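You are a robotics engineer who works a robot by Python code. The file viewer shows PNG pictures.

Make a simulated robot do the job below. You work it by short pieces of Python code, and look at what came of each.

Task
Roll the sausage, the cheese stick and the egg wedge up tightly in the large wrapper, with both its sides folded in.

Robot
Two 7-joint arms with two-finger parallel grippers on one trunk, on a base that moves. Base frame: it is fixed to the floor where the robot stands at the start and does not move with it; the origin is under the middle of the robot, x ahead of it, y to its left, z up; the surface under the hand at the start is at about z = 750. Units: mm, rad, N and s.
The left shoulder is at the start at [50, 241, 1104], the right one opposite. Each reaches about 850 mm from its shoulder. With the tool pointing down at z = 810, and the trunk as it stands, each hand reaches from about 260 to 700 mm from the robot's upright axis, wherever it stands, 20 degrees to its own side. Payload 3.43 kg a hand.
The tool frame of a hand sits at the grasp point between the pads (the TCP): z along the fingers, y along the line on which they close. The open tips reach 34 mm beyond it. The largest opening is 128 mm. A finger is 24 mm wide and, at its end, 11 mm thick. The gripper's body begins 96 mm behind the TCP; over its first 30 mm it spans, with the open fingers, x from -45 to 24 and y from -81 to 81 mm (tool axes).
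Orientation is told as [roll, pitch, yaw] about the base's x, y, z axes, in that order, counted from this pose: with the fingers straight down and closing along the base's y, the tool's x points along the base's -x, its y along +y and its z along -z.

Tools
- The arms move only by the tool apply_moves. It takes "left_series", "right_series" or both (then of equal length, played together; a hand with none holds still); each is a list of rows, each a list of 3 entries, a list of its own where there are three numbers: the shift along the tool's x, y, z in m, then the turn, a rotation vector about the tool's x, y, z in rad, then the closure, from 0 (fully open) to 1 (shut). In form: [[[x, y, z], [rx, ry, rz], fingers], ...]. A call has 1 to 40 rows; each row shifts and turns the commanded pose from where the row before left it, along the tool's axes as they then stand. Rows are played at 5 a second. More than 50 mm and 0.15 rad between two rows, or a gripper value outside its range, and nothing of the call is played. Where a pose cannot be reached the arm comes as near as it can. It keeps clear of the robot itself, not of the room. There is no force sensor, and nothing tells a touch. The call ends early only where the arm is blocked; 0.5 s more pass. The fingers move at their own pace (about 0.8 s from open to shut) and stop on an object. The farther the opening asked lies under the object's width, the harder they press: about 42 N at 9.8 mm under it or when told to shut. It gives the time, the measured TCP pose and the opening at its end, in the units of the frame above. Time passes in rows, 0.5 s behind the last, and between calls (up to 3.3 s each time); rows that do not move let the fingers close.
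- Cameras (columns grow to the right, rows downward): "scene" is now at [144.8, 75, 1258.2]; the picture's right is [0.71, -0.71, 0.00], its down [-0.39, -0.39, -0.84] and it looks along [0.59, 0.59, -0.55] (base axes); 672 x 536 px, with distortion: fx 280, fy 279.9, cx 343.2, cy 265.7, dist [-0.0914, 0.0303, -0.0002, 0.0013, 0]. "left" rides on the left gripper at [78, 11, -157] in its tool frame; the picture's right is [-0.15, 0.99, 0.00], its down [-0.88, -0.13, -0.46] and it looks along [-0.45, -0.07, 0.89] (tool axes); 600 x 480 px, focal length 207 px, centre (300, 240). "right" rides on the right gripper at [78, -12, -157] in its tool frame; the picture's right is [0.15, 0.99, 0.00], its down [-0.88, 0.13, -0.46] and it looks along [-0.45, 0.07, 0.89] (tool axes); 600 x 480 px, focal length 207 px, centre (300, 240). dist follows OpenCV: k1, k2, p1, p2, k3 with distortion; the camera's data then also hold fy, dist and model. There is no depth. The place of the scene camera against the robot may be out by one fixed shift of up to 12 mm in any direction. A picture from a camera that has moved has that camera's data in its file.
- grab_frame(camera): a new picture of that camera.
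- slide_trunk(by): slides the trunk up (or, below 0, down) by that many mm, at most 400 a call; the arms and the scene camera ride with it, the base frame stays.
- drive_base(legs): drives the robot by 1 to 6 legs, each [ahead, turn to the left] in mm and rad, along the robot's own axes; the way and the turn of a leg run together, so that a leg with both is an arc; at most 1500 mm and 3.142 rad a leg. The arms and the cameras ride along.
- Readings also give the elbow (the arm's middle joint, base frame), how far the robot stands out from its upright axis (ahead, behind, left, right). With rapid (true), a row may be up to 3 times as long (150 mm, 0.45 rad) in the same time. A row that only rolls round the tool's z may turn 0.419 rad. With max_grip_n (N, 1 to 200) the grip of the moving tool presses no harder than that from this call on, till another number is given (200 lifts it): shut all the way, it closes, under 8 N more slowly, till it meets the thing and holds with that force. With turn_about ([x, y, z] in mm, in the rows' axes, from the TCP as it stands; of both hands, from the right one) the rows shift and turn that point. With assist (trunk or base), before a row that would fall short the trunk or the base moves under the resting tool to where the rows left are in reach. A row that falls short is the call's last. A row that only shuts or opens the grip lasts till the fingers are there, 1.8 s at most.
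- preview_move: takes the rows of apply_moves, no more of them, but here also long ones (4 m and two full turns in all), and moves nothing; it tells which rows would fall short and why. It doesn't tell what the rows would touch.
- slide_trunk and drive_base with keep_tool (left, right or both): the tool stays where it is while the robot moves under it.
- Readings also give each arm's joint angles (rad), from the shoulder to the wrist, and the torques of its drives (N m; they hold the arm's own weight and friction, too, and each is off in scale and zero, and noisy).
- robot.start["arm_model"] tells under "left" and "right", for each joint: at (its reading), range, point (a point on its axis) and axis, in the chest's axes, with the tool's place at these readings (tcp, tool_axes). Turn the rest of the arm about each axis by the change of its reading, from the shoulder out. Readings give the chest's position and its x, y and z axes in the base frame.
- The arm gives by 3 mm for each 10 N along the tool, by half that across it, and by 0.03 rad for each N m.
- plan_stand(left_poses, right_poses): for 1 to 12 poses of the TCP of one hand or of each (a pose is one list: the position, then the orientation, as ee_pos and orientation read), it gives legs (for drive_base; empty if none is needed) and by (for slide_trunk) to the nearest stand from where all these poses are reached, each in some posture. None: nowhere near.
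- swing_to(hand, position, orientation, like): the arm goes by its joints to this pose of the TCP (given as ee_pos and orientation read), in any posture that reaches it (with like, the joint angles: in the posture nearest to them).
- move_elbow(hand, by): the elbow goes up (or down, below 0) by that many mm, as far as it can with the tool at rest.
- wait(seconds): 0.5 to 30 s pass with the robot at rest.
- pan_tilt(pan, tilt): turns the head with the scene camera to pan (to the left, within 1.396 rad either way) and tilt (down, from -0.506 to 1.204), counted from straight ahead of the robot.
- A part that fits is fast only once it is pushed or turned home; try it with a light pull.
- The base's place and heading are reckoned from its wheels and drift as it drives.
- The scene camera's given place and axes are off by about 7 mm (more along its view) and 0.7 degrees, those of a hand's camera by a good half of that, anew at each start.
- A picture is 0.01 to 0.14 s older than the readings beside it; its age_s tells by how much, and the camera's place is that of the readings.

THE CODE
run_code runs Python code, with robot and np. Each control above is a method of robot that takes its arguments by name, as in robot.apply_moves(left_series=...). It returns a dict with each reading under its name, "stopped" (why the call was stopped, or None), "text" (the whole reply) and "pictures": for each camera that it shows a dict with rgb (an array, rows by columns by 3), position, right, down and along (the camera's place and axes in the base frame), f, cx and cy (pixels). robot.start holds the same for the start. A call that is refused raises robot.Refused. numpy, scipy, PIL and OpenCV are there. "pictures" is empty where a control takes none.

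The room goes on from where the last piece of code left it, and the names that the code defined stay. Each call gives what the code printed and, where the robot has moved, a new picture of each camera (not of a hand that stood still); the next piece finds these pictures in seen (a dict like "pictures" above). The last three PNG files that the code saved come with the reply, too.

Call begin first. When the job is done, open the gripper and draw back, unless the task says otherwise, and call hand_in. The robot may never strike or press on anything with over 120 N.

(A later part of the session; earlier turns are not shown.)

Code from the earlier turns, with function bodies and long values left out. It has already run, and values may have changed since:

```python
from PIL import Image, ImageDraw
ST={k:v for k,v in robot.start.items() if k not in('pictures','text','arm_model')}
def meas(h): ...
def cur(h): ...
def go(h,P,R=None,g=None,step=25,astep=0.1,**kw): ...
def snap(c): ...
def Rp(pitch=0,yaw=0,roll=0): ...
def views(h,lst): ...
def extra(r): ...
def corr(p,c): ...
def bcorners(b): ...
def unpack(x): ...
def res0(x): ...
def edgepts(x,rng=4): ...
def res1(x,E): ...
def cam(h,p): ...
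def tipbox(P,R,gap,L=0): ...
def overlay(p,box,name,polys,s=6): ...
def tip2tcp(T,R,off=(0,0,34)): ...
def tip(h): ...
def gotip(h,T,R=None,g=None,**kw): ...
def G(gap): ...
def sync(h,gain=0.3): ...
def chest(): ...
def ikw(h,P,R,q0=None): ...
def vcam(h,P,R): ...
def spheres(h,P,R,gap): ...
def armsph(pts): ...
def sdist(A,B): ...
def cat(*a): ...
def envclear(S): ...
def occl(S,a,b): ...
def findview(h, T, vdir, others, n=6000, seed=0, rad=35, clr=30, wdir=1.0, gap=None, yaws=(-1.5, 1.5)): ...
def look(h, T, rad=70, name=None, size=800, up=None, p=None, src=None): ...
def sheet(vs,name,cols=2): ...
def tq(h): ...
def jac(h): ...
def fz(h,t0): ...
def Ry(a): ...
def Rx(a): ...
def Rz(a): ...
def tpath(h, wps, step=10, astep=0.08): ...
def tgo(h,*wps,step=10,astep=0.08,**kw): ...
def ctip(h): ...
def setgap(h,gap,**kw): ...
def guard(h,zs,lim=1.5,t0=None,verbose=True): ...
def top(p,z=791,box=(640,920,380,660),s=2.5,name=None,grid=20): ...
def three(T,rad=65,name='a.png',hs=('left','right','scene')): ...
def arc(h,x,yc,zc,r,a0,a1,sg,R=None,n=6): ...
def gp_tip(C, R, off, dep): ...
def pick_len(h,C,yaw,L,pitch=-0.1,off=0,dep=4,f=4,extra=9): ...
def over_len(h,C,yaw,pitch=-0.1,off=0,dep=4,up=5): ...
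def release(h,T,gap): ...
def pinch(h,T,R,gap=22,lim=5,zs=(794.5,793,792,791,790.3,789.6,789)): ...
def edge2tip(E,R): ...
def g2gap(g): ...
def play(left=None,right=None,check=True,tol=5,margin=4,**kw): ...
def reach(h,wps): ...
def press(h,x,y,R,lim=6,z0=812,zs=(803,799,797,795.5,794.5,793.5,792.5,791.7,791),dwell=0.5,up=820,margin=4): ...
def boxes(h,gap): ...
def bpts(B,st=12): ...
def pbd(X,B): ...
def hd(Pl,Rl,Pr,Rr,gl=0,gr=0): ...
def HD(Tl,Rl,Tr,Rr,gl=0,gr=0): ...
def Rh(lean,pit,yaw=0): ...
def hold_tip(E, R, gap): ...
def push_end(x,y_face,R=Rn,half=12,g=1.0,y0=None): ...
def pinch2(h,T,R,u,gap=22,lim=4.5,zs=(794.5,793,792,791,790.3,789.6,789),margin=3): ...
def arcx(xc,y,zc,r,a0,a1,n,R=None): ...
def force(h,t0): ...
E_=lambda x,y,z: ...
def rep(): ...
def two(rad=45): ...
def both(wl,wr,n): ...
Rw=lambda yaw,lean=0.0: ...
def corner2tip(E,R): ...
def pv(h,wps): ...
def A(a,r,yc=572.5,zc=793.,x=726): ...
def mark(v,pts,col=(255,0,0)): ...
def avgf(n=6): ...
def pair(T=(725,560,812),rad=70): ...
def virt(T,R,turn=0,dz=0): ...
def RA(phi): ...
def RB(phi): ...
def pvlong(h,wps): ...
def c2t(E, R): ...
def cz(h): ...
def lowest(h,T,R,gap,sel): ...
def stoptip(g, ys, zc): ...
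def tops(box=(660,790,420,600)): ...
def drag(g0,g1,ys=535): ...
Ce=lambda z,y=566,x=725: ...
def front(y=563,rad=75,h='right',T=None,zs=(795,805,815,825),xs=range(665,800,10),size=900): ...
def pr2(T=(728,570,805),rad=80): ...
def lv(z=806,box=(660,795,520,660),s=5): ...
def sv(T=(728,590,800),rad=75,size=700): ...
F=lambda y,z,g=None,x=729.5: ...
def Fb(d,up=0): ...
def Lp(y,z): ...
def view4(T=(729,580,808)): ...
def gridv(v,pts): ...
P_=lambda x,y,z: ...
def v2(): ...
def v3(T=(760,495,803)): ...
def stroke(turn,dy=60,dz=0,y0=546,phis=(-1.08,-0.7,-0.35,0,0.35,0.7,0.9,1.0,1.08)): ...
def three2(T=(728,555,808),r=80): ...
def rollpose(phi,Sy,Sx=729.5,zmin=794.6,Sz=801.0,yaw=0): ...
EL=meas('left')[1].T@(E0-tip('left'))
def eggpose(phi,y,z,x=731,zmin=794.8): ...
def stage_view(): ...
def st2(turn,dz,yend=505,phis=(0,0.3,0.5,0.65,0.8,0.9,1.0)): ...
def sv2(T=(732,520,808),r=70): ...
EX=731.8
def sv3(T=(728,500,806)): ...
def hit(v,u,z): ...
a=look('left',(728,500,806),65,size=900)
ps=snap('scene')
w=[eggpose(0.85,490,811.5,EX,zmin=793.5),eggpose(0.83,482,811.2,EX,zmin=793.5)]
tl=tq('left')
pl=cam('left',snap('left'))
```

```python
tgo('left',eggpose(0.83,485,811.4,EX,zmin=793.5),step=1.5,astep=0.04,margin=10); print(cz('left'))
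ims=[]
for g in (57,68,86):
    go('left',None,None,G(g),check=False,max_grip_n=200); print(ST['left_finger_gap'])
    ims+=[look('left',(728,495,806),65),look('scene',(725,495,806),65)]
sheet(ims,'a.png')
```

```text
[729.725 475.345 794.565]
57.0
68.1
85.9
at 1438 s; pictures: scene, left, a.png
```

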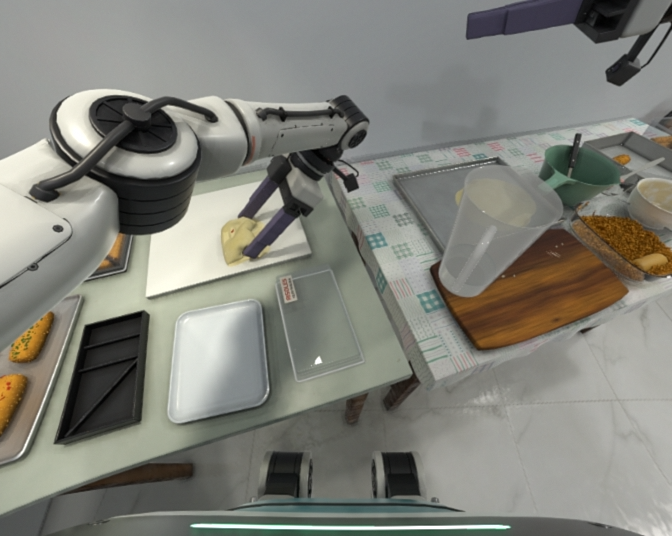

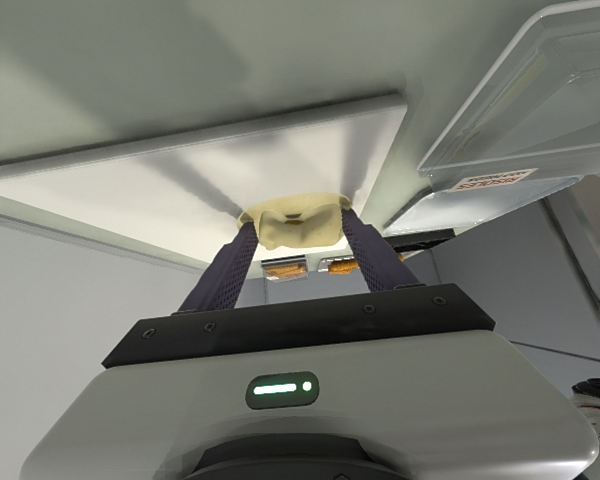

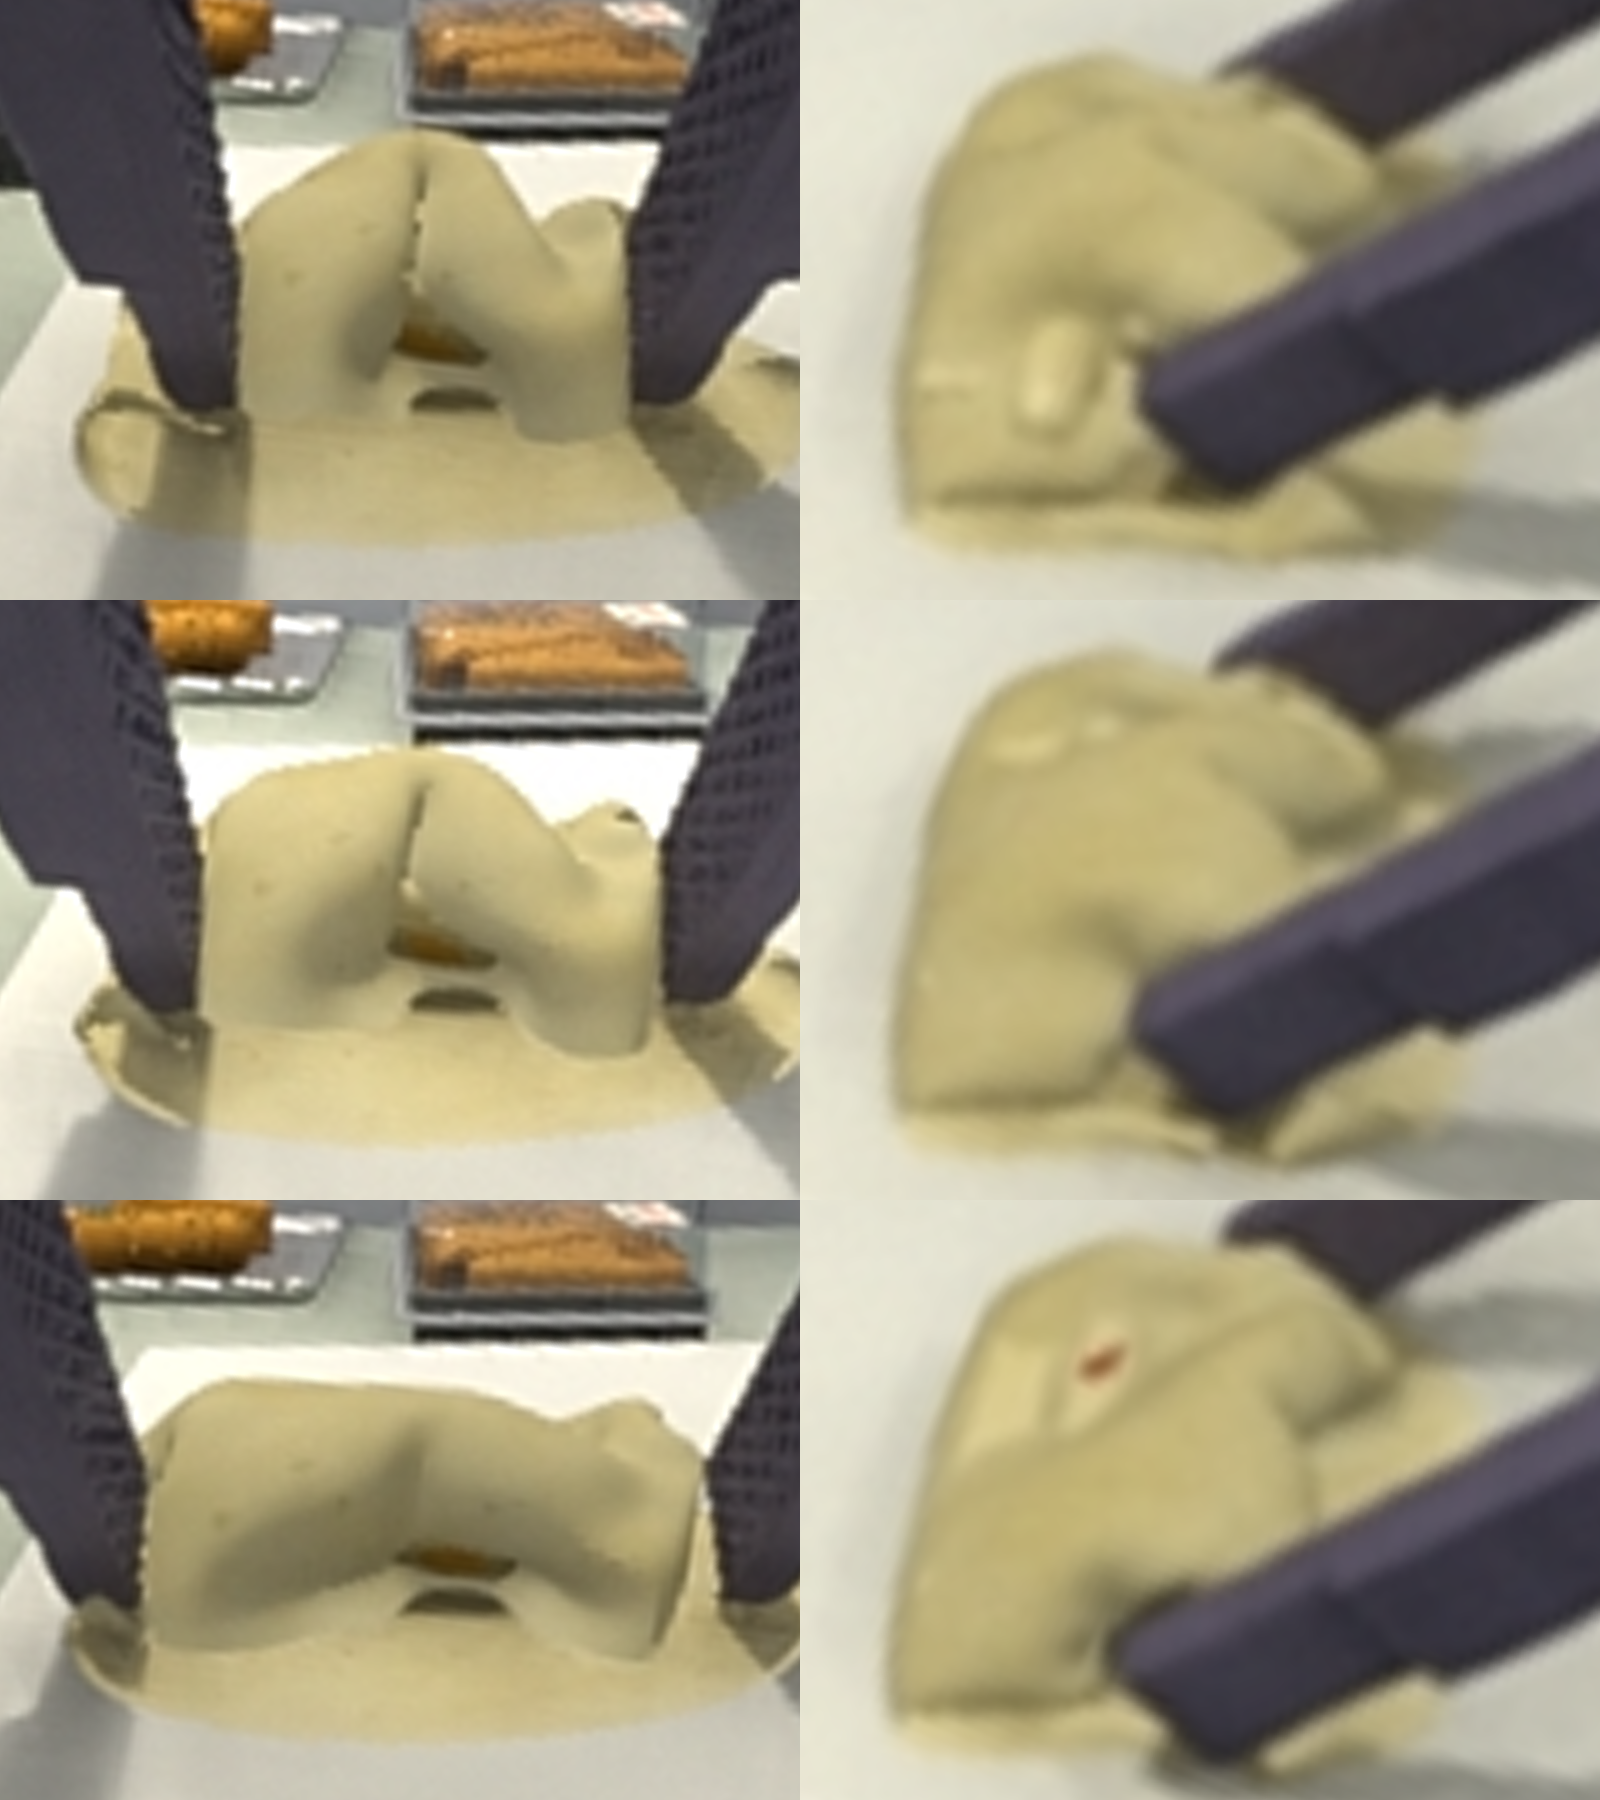

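```python
T=ctip('left'); R=cur('left')[1]
tgo('left',(T+np.array([0,-6,14]),),(T+np.array([0,0,45]),RB(0.7)),step=4,astep=0.05,margin=10)
v0=look('left',(728,495,806),70)
tgo('left',([730,540,870],RB(0.1)),([730,570,870],RB(-0.25)),step=12,astep=0.08,margin=10)
v1=look('left',(728,495,803),70,up=[0,-1,0])
sheet([v0,v1,look('scene',(725,495,806),70),look('right',(725,495,806),80)],'a.png')
pl=cam('left',snap('left')); print(pl['position']); top(pl,802,(660,810,410,570),5.5,None,10).save('b.png')
```

```text
[ 717.372  542.437 1080.044]
at 1444 s; pictures: scene, left, a.png, b.png
```

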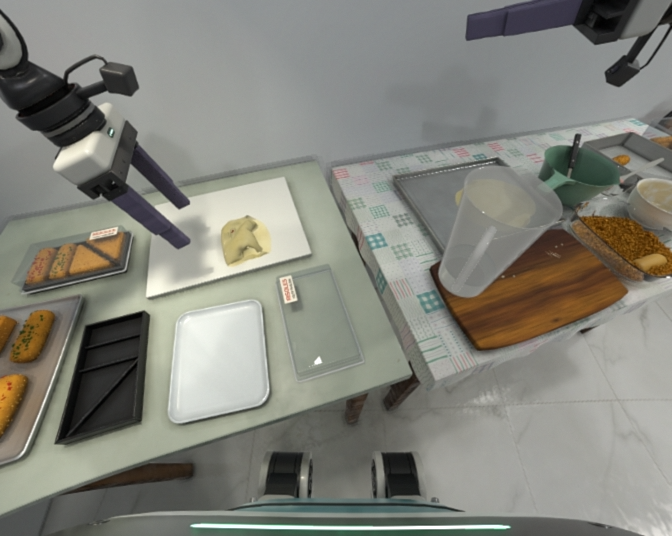

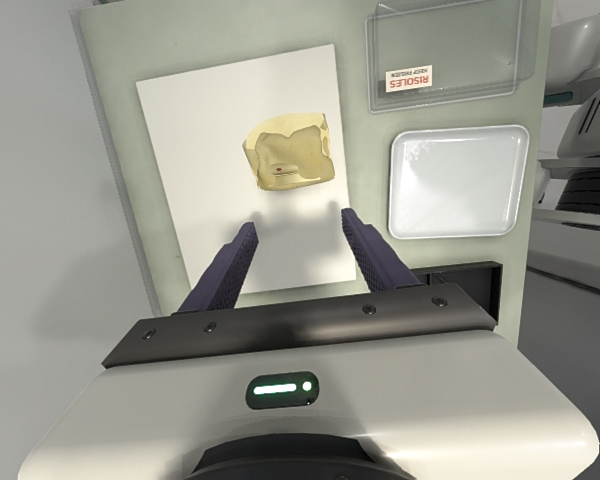

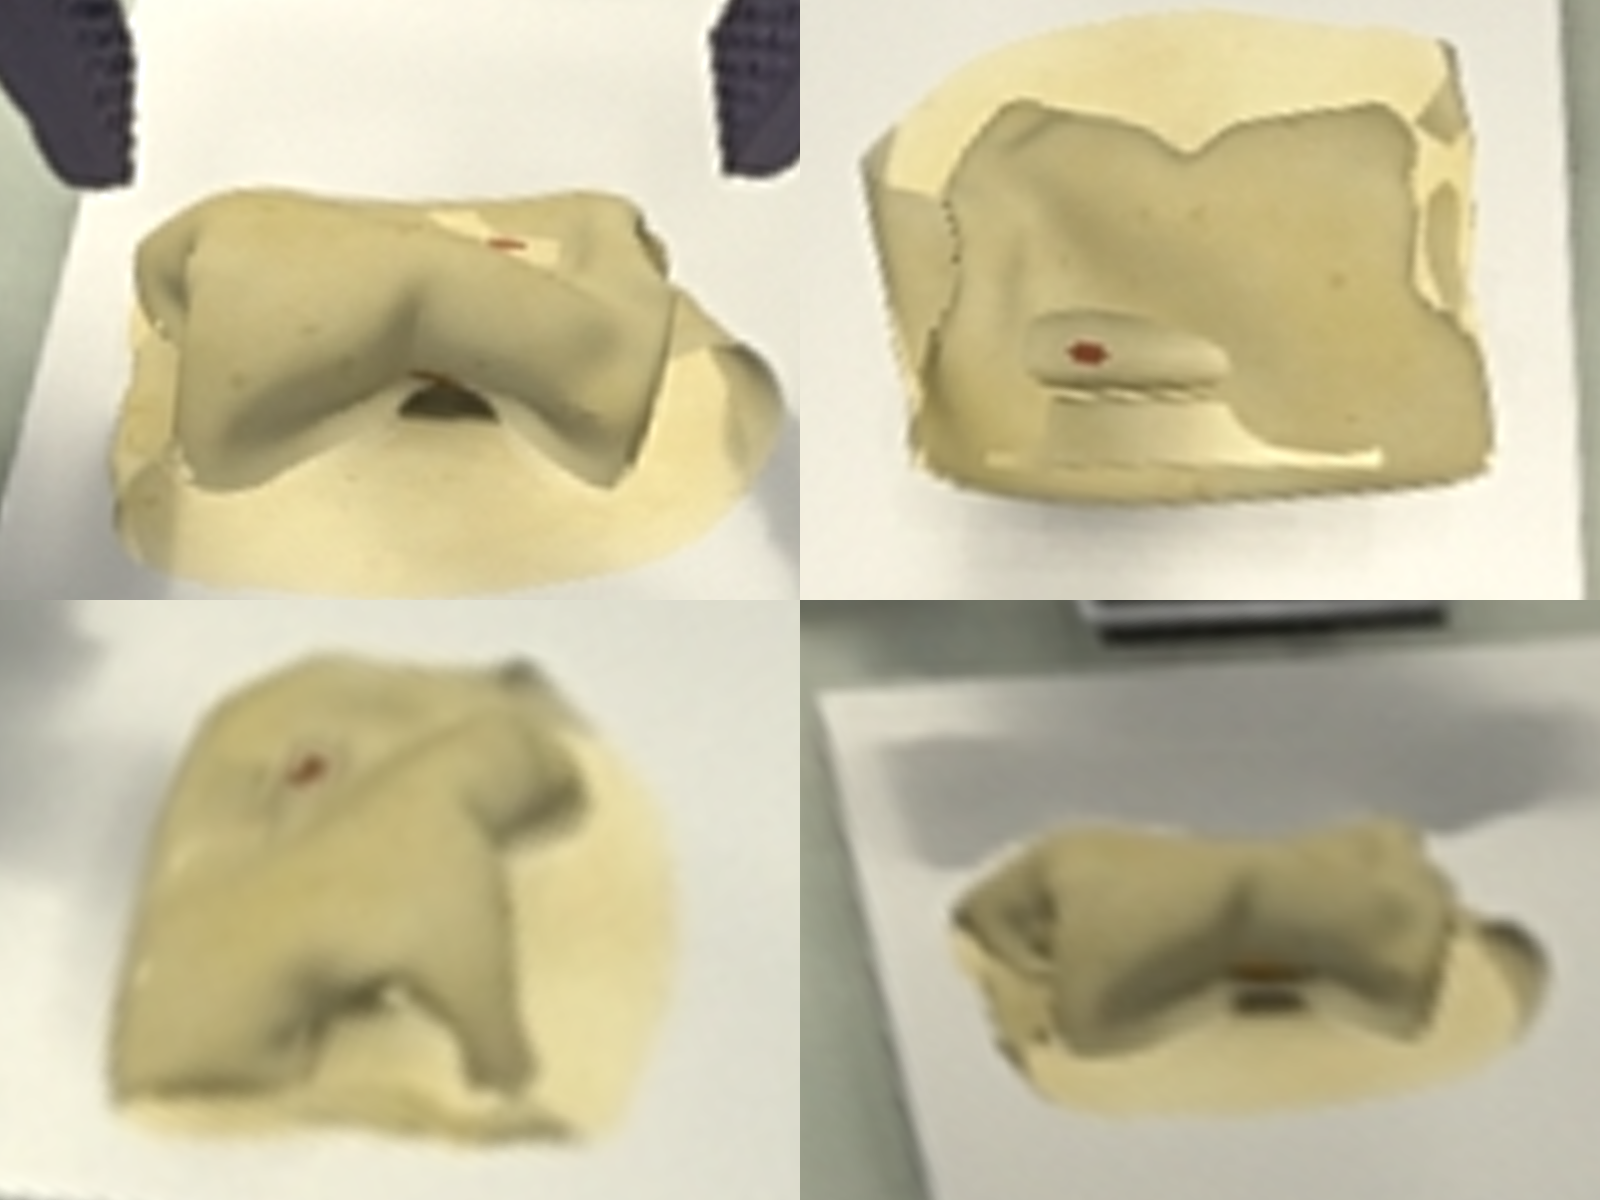

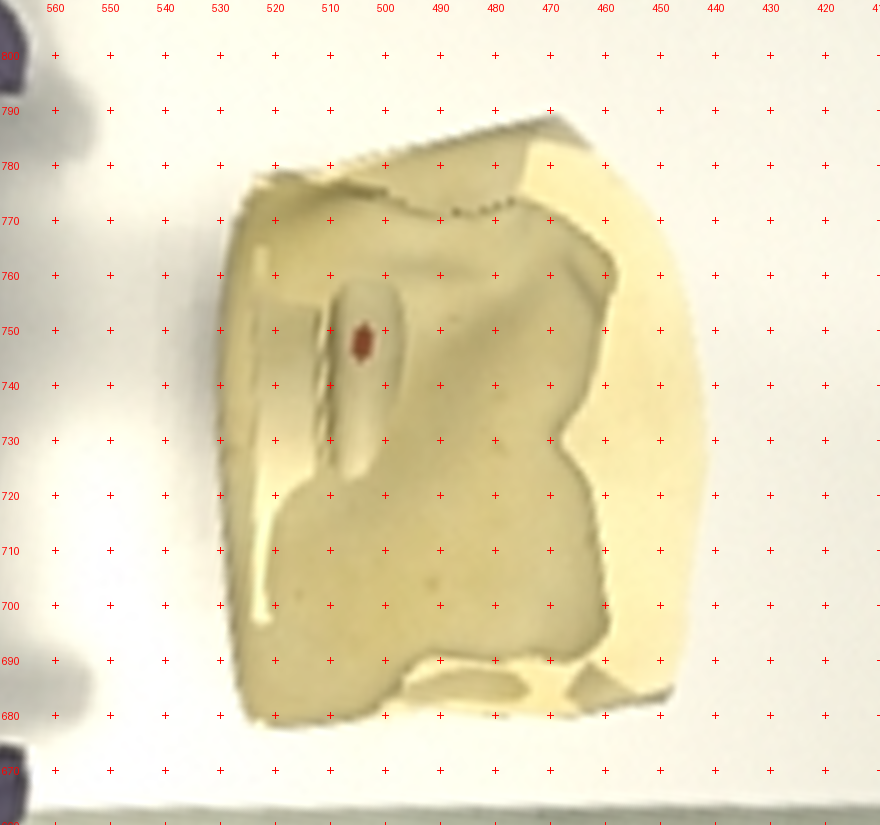

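```python
Rq=RB(-0.05)
tgo('left',([730,505,850],Rq,G(24)),([730,503,822],Rq,G(24)),step=8,astep=0.08,margin=10,max_grip_n=200)
sync('left') if False else None
print(tip('left'),ST['left_finger_gap'])
print(guard('left',(818,815,813,811.8,810.8,810,809.3,808.6),lim=1.3))
sheet([look('left',(730,495,806),70,up=[0,-1,0]),look('scene',(725,495,806),70),look('right',(725,495,806),80)],'a.png')
```

```text
[729.271 504.16  823.568] 24.5
guard [(818.0, 819.1, 0.4), (815.0, 815.9, 0.8), (813.0, 814.6, 0.8), (811.8, 812.5, 0.8), (810.8, 812.0, 0.8), (810.0, 812.6, 1.0), (809.3, 812.2, 1.9)]
(809.3, np.float64(812.2), 1.9)
at 1450 s; pictures: scene, left, a.png
```

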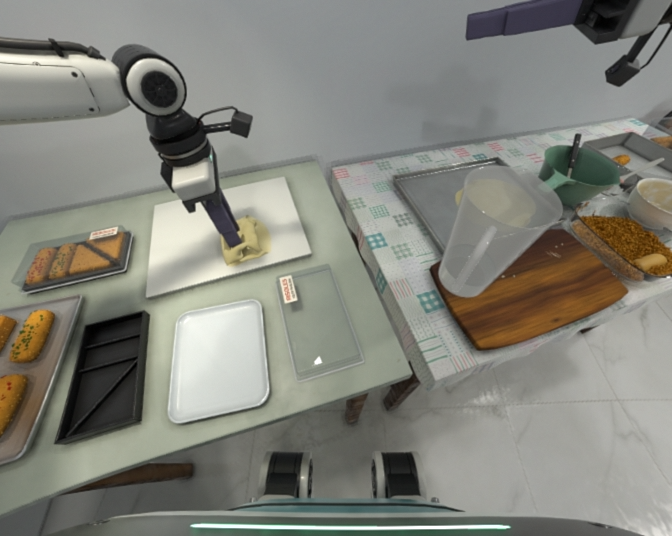

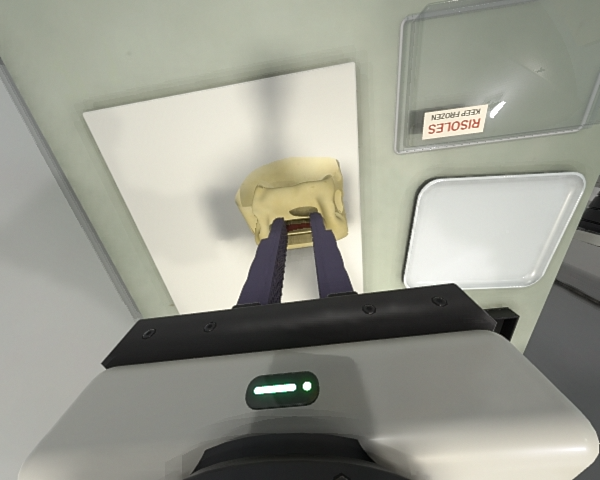

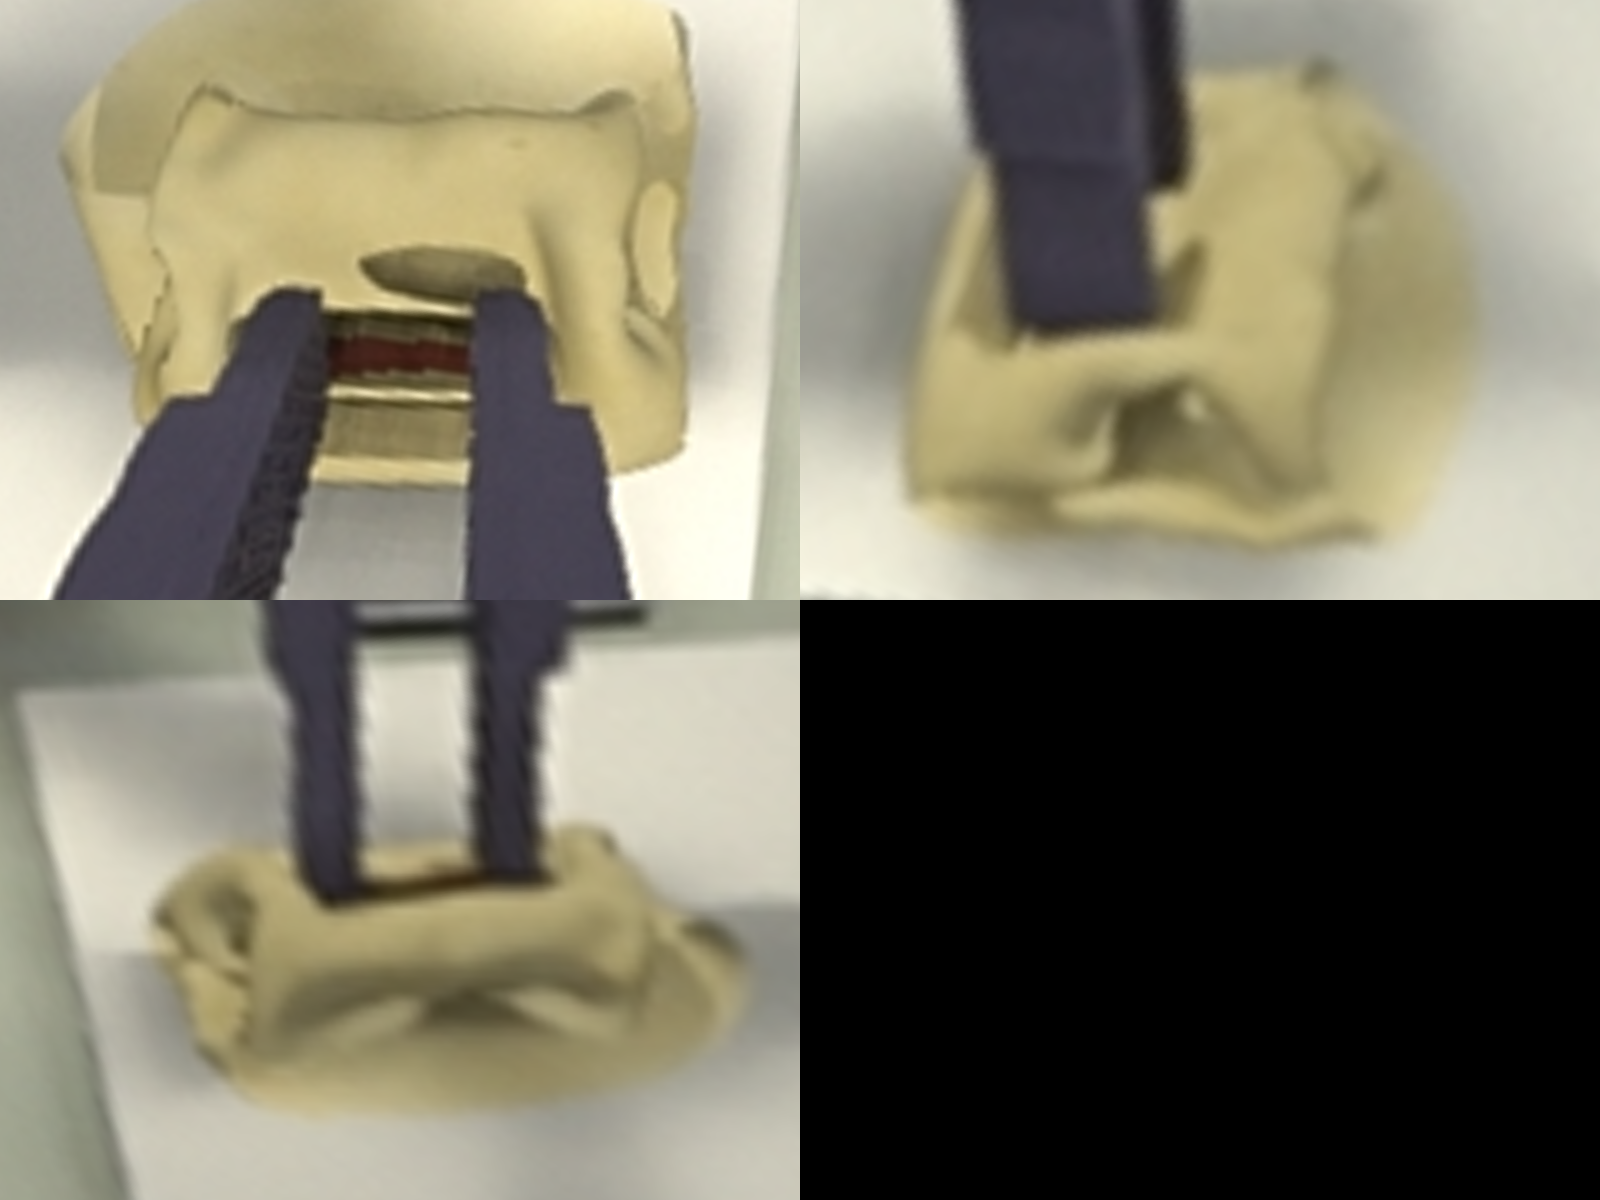

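```python
T=ctip('left'); tl=tq('left')
tgo('left',(T+np.array([0,12,-0.3]),),step=1.5,check=False,tol=8); print(tip('left'),force('left',tl))
sheet([look('left',(730,495,806),70,up=[0,-1,0]),look('scene',(725,495,806),70),look('right',(725,495,806),80)],'a.png')
pl=cam('left',snap('left')); print(pl['position']); top(pl,802,(660,810,410,570),5.5,None,10).save('b.png')
```

```text
[729.132 515.759 809.067] [-1.   0.5 -0.4]
[ 717.851  445.896 1010.987]
at 1453 s; pictures: scene, left, a.png, b.png
```

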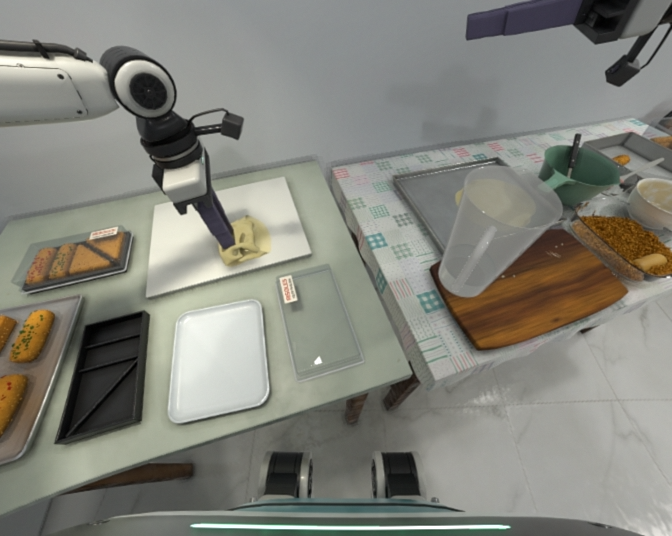

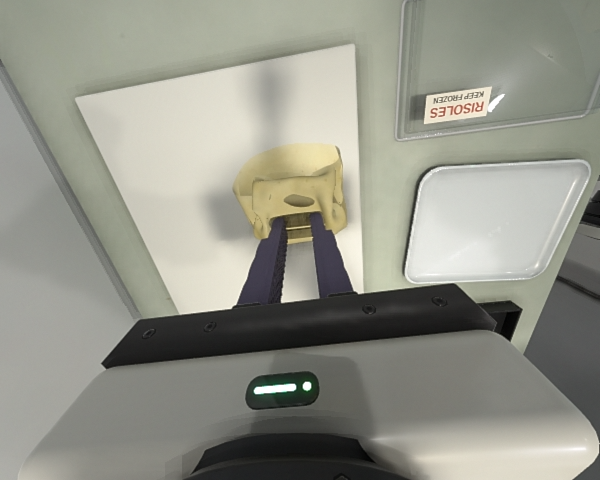

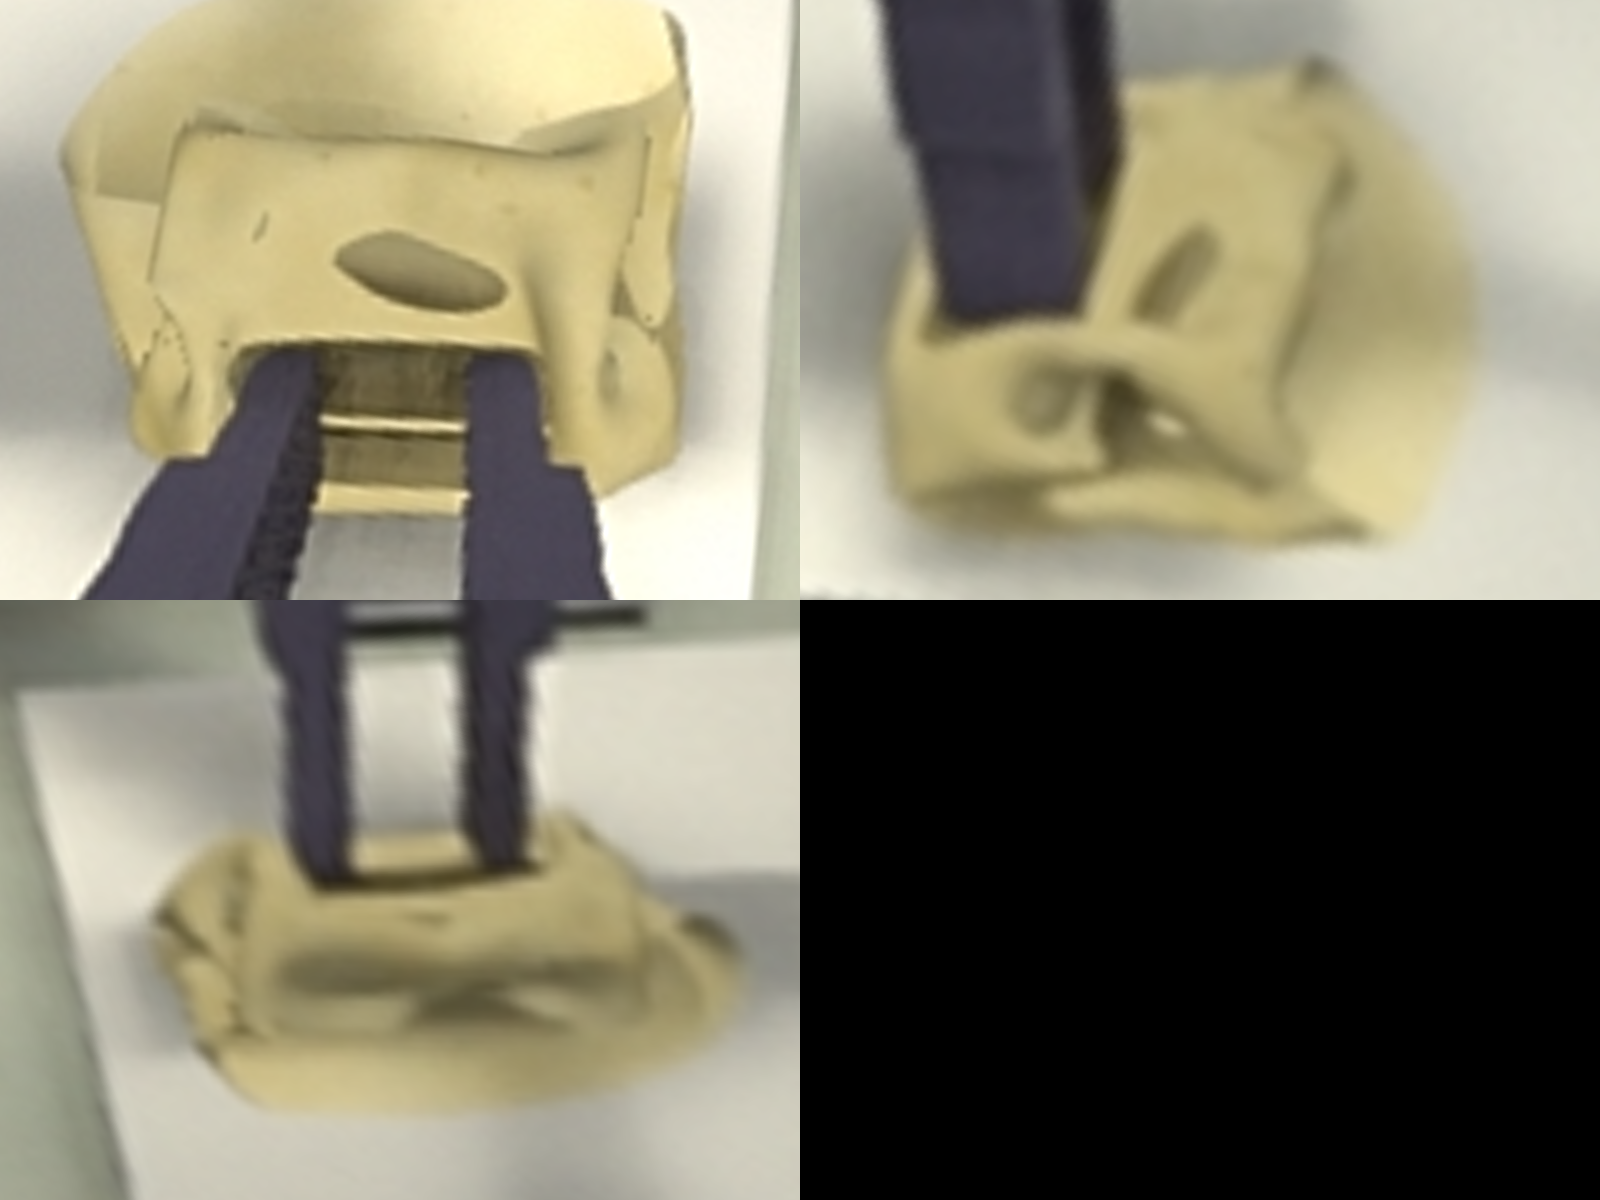

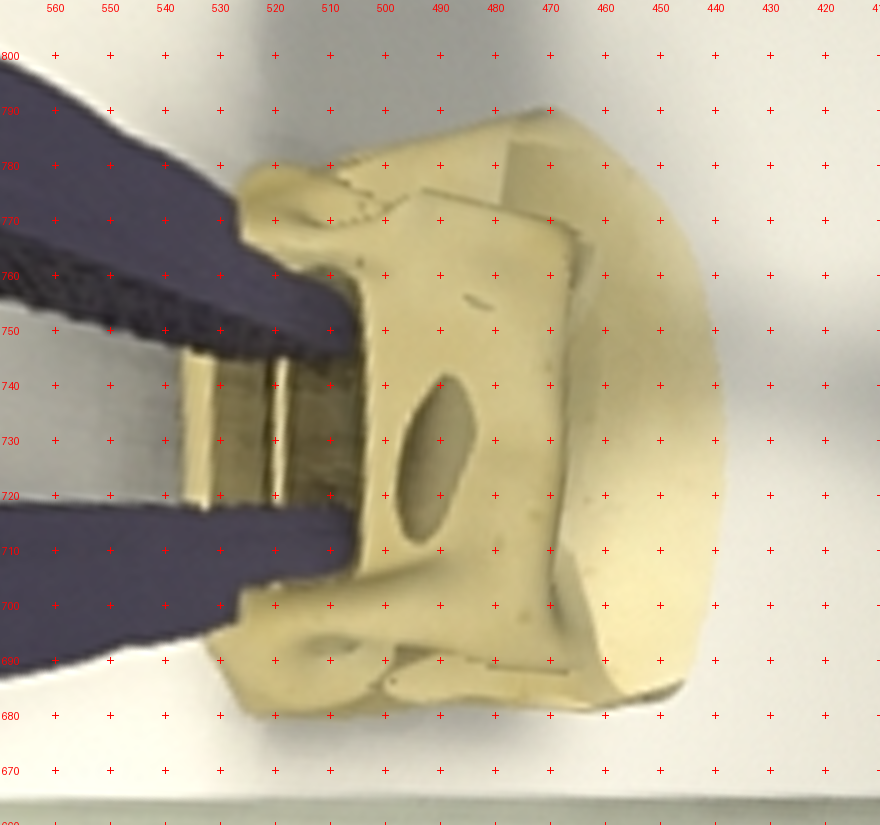

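```python
T=ctip('left')
tgo('left',(T+np.array([0,2,-0.8]),),(T+np.array([0,10,-1.2]),),step=1.5,check=False,tol=8); print(tip('left'),force('left',tl))
sheet([look('left',(730,495,806),70,up=[0,-1,0]),look('scene',(725,495,806),70),look('right',(725,495,806),80)],'a.png')
pl=cam('left',snap('left')); print(pl['position']); top(pl,802,(660,810,410,570),5.5,None,10).save('b.png')
```

```text
[730.337 524.492 809.172] [-0.2  0.6 -0.9]
[ 717.869  454.389 1009.981]
at 1455 s; pictures: scene, left, a.png, b.png
```

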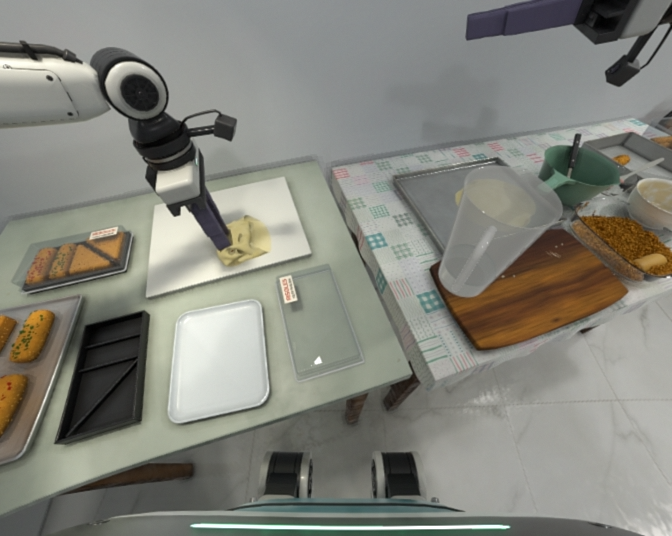

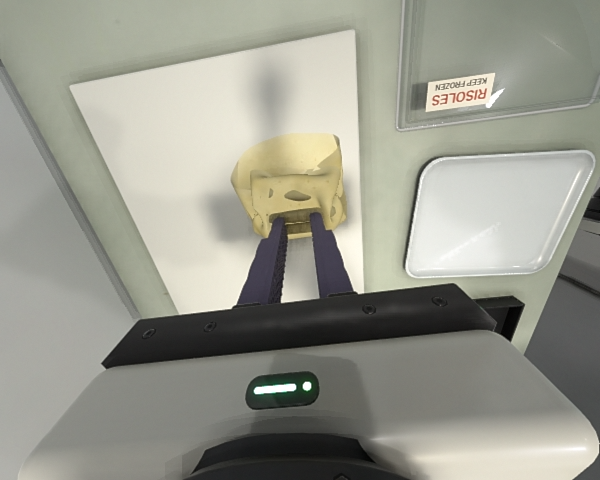

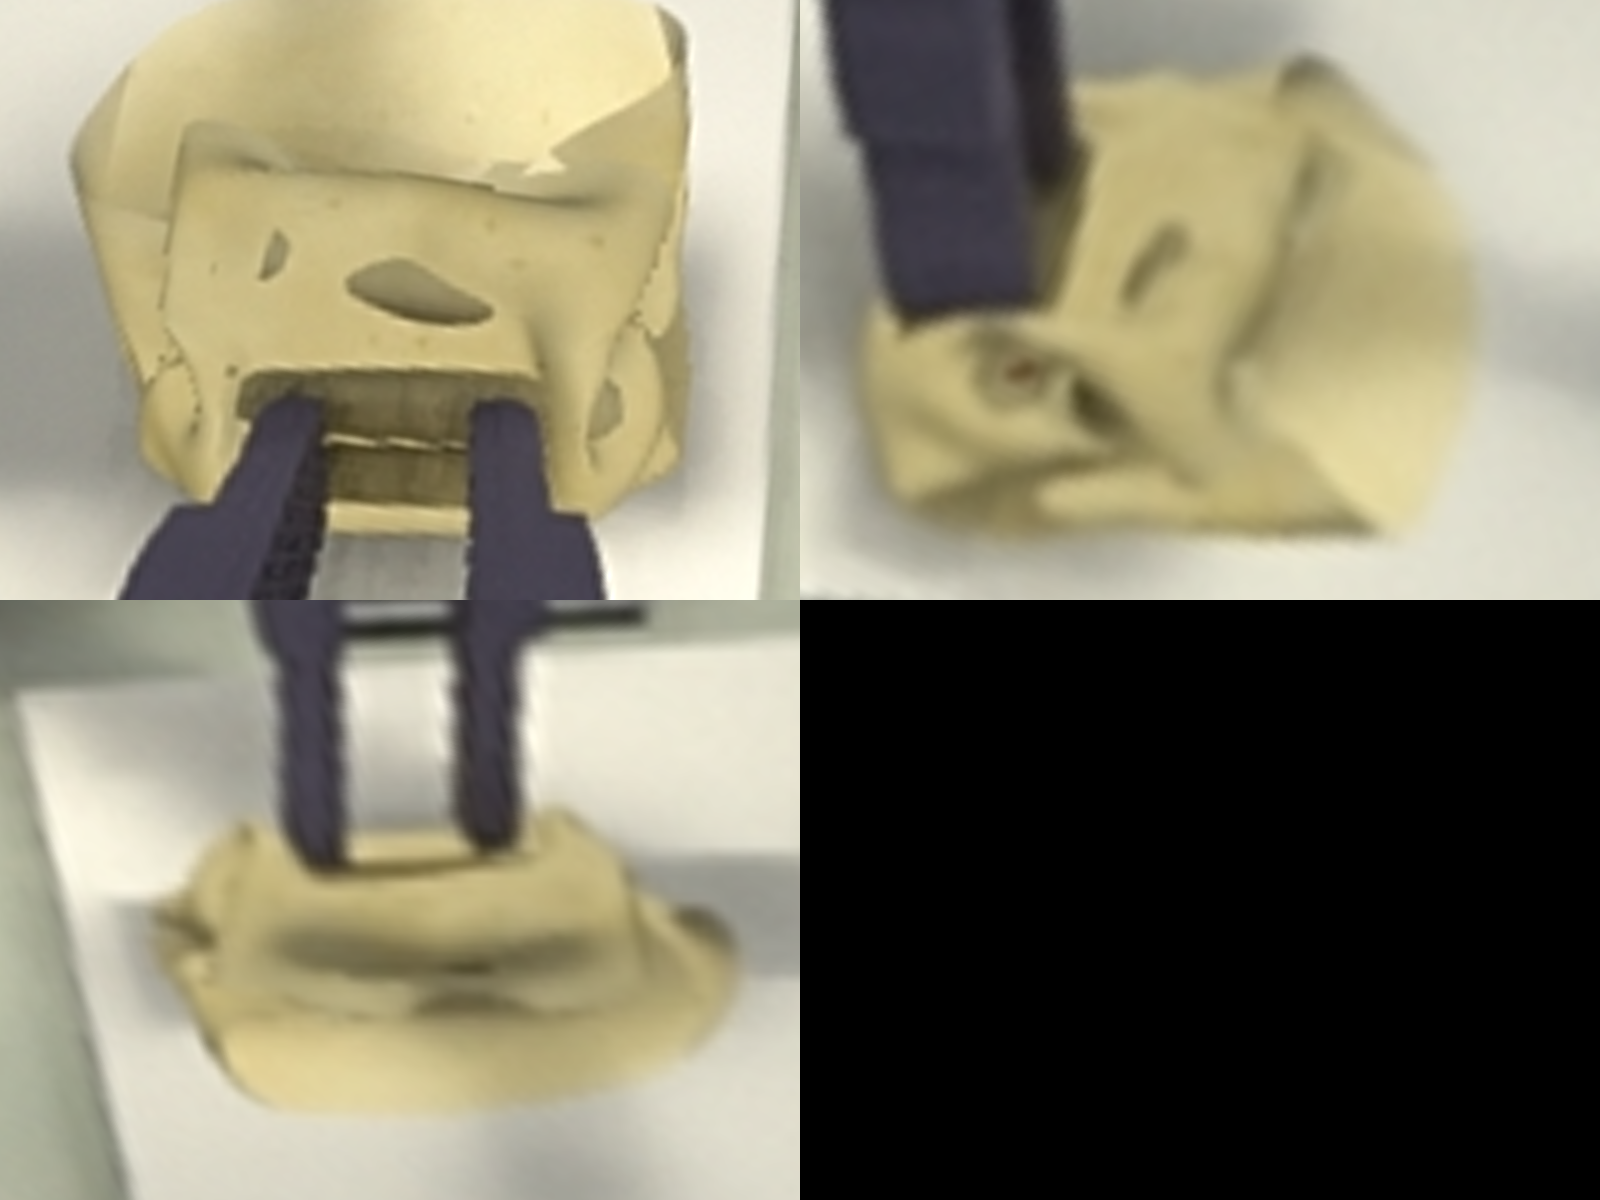

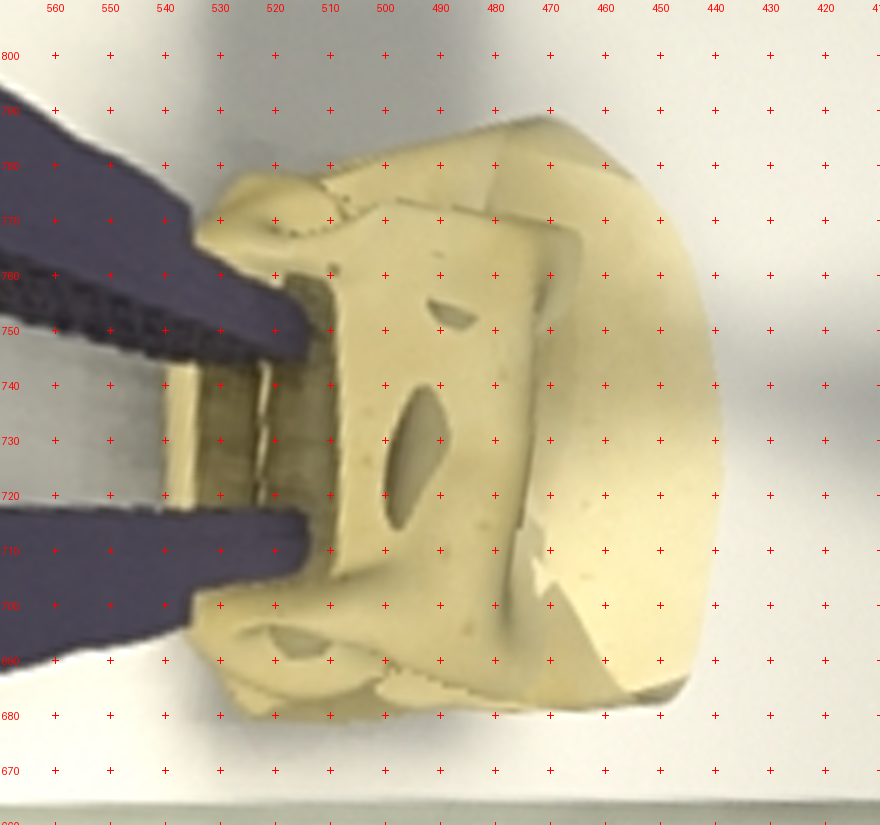

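```python
T=ctip('left')
tgo('left',(T+np.array([0,0,8]),),(T+np.array([0,0,35]),),step=3,check=False,tol=8)
tgo('left',([730,560,840],RB(0.4),G(100)),([730,570,815],RB(0.95),G(100)),step=10,astep=0.08,max_grip_n=200) if False else None
tgo('left',([730,540,850],RB(0.3),G(110)),([730,520,835],RB(0.85),G(110)),step=10,astep=0.08,max_grip_n=200)
a=look('left',(730,485,802),60,size=1000); print(a['position'])
mark(a,[[730,y,793] for y in (440,450,460,470,480,490)]+[[700,y,793] for y in (460,470,480)]+[[760,y,793] for y in (460,470,480)]).save('a.png')
pl=cam('left',snap('left')); top(pl,793.5,(660,810,410,570),5.5,None,10).save('b.png')
```

```text
[717.766 321.588 905.756]
at 1461 s; pictures: scene, left, a.png, b.png
```

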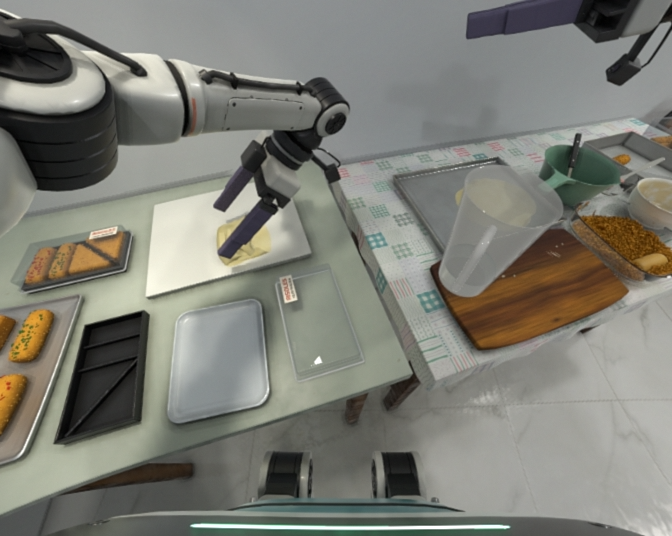

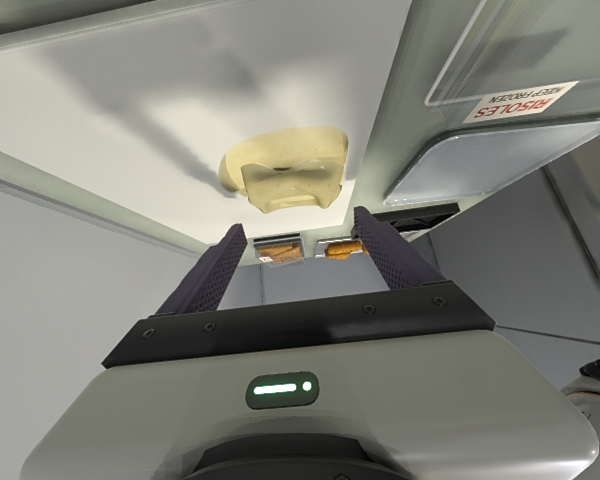

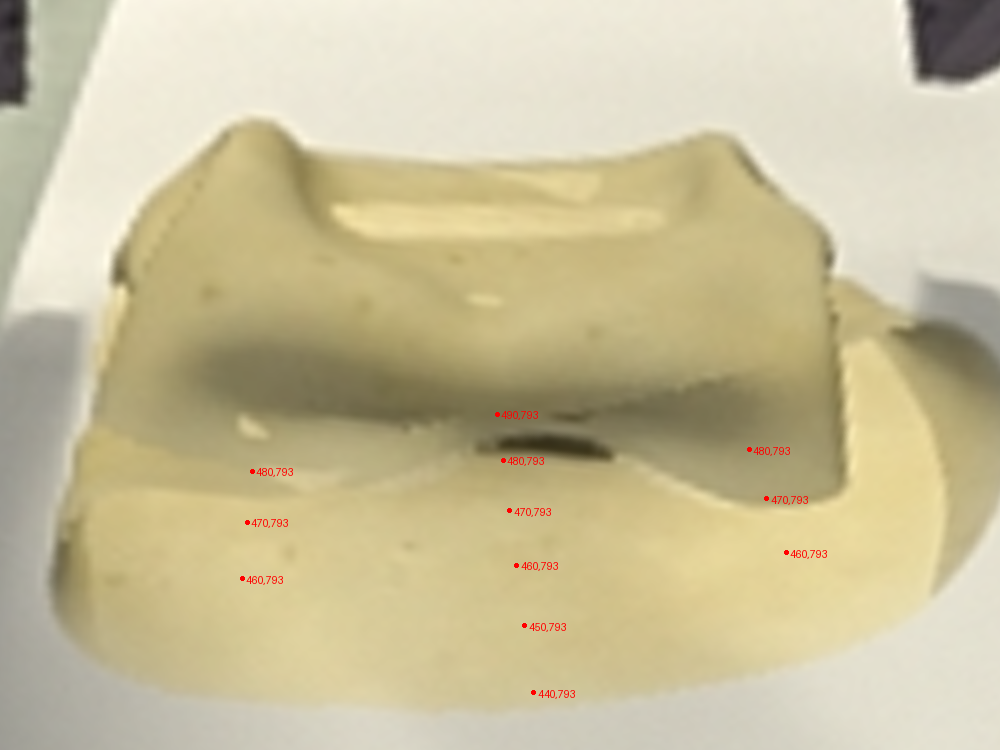

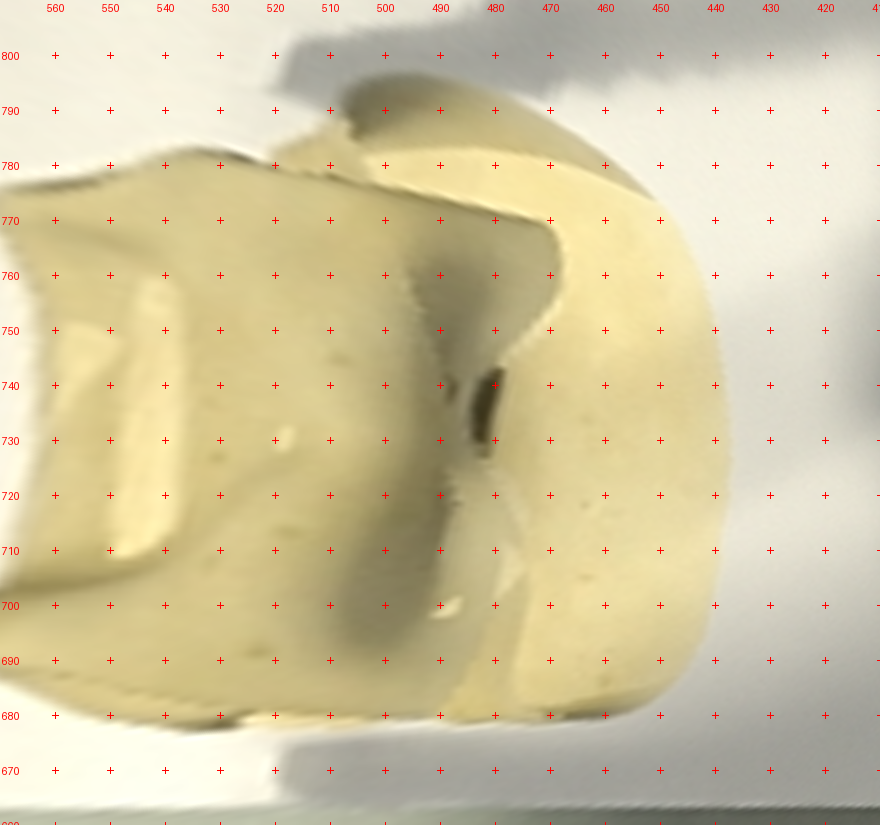

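```python
Rq=RB(0.0)
tgo('left',([730,535,850],RB(0.3),G(24)),([730,534,820],Rq,G(24)),step=8,astep=0.08,margin=10,max_grip_n=200)
print(guard('left',(814,811,809.5,808.5,807.7,807,806.3,805.6),lim=1.6))
T=ctip('left'); tl=tq('left')
tgo('left',(T+np.array([0,10,0]),),step=2,check=False,tol=8); print(tip('left'),force('left',tl))
pl=cam('left',snap('left')); top(pl,802,(660,810,410,570),5.5,None,10).save('b.png')
Image.fromarray(look('scene',(725,505,806),70)['rgb']).save('a.png')
```

```text
guard [(814.0, 813.6, -0.2), (811.0, 811.3, 0.1), (809.5, 810.4, -0.1), (808.5, 810.4, -0.5), (807.7, 809.3, -0.0), (807.0, 808.1, 0.2), (806.3, 807.9, 1.1), (805.6, 807.2, 2.8)]
(805.6, np.float64(807.2), 2.8)
[729.869 544.754 806.606] [-1.9  1.9  2.9]
at 1468 s; pictures: scene, left, b.png, a.png
```

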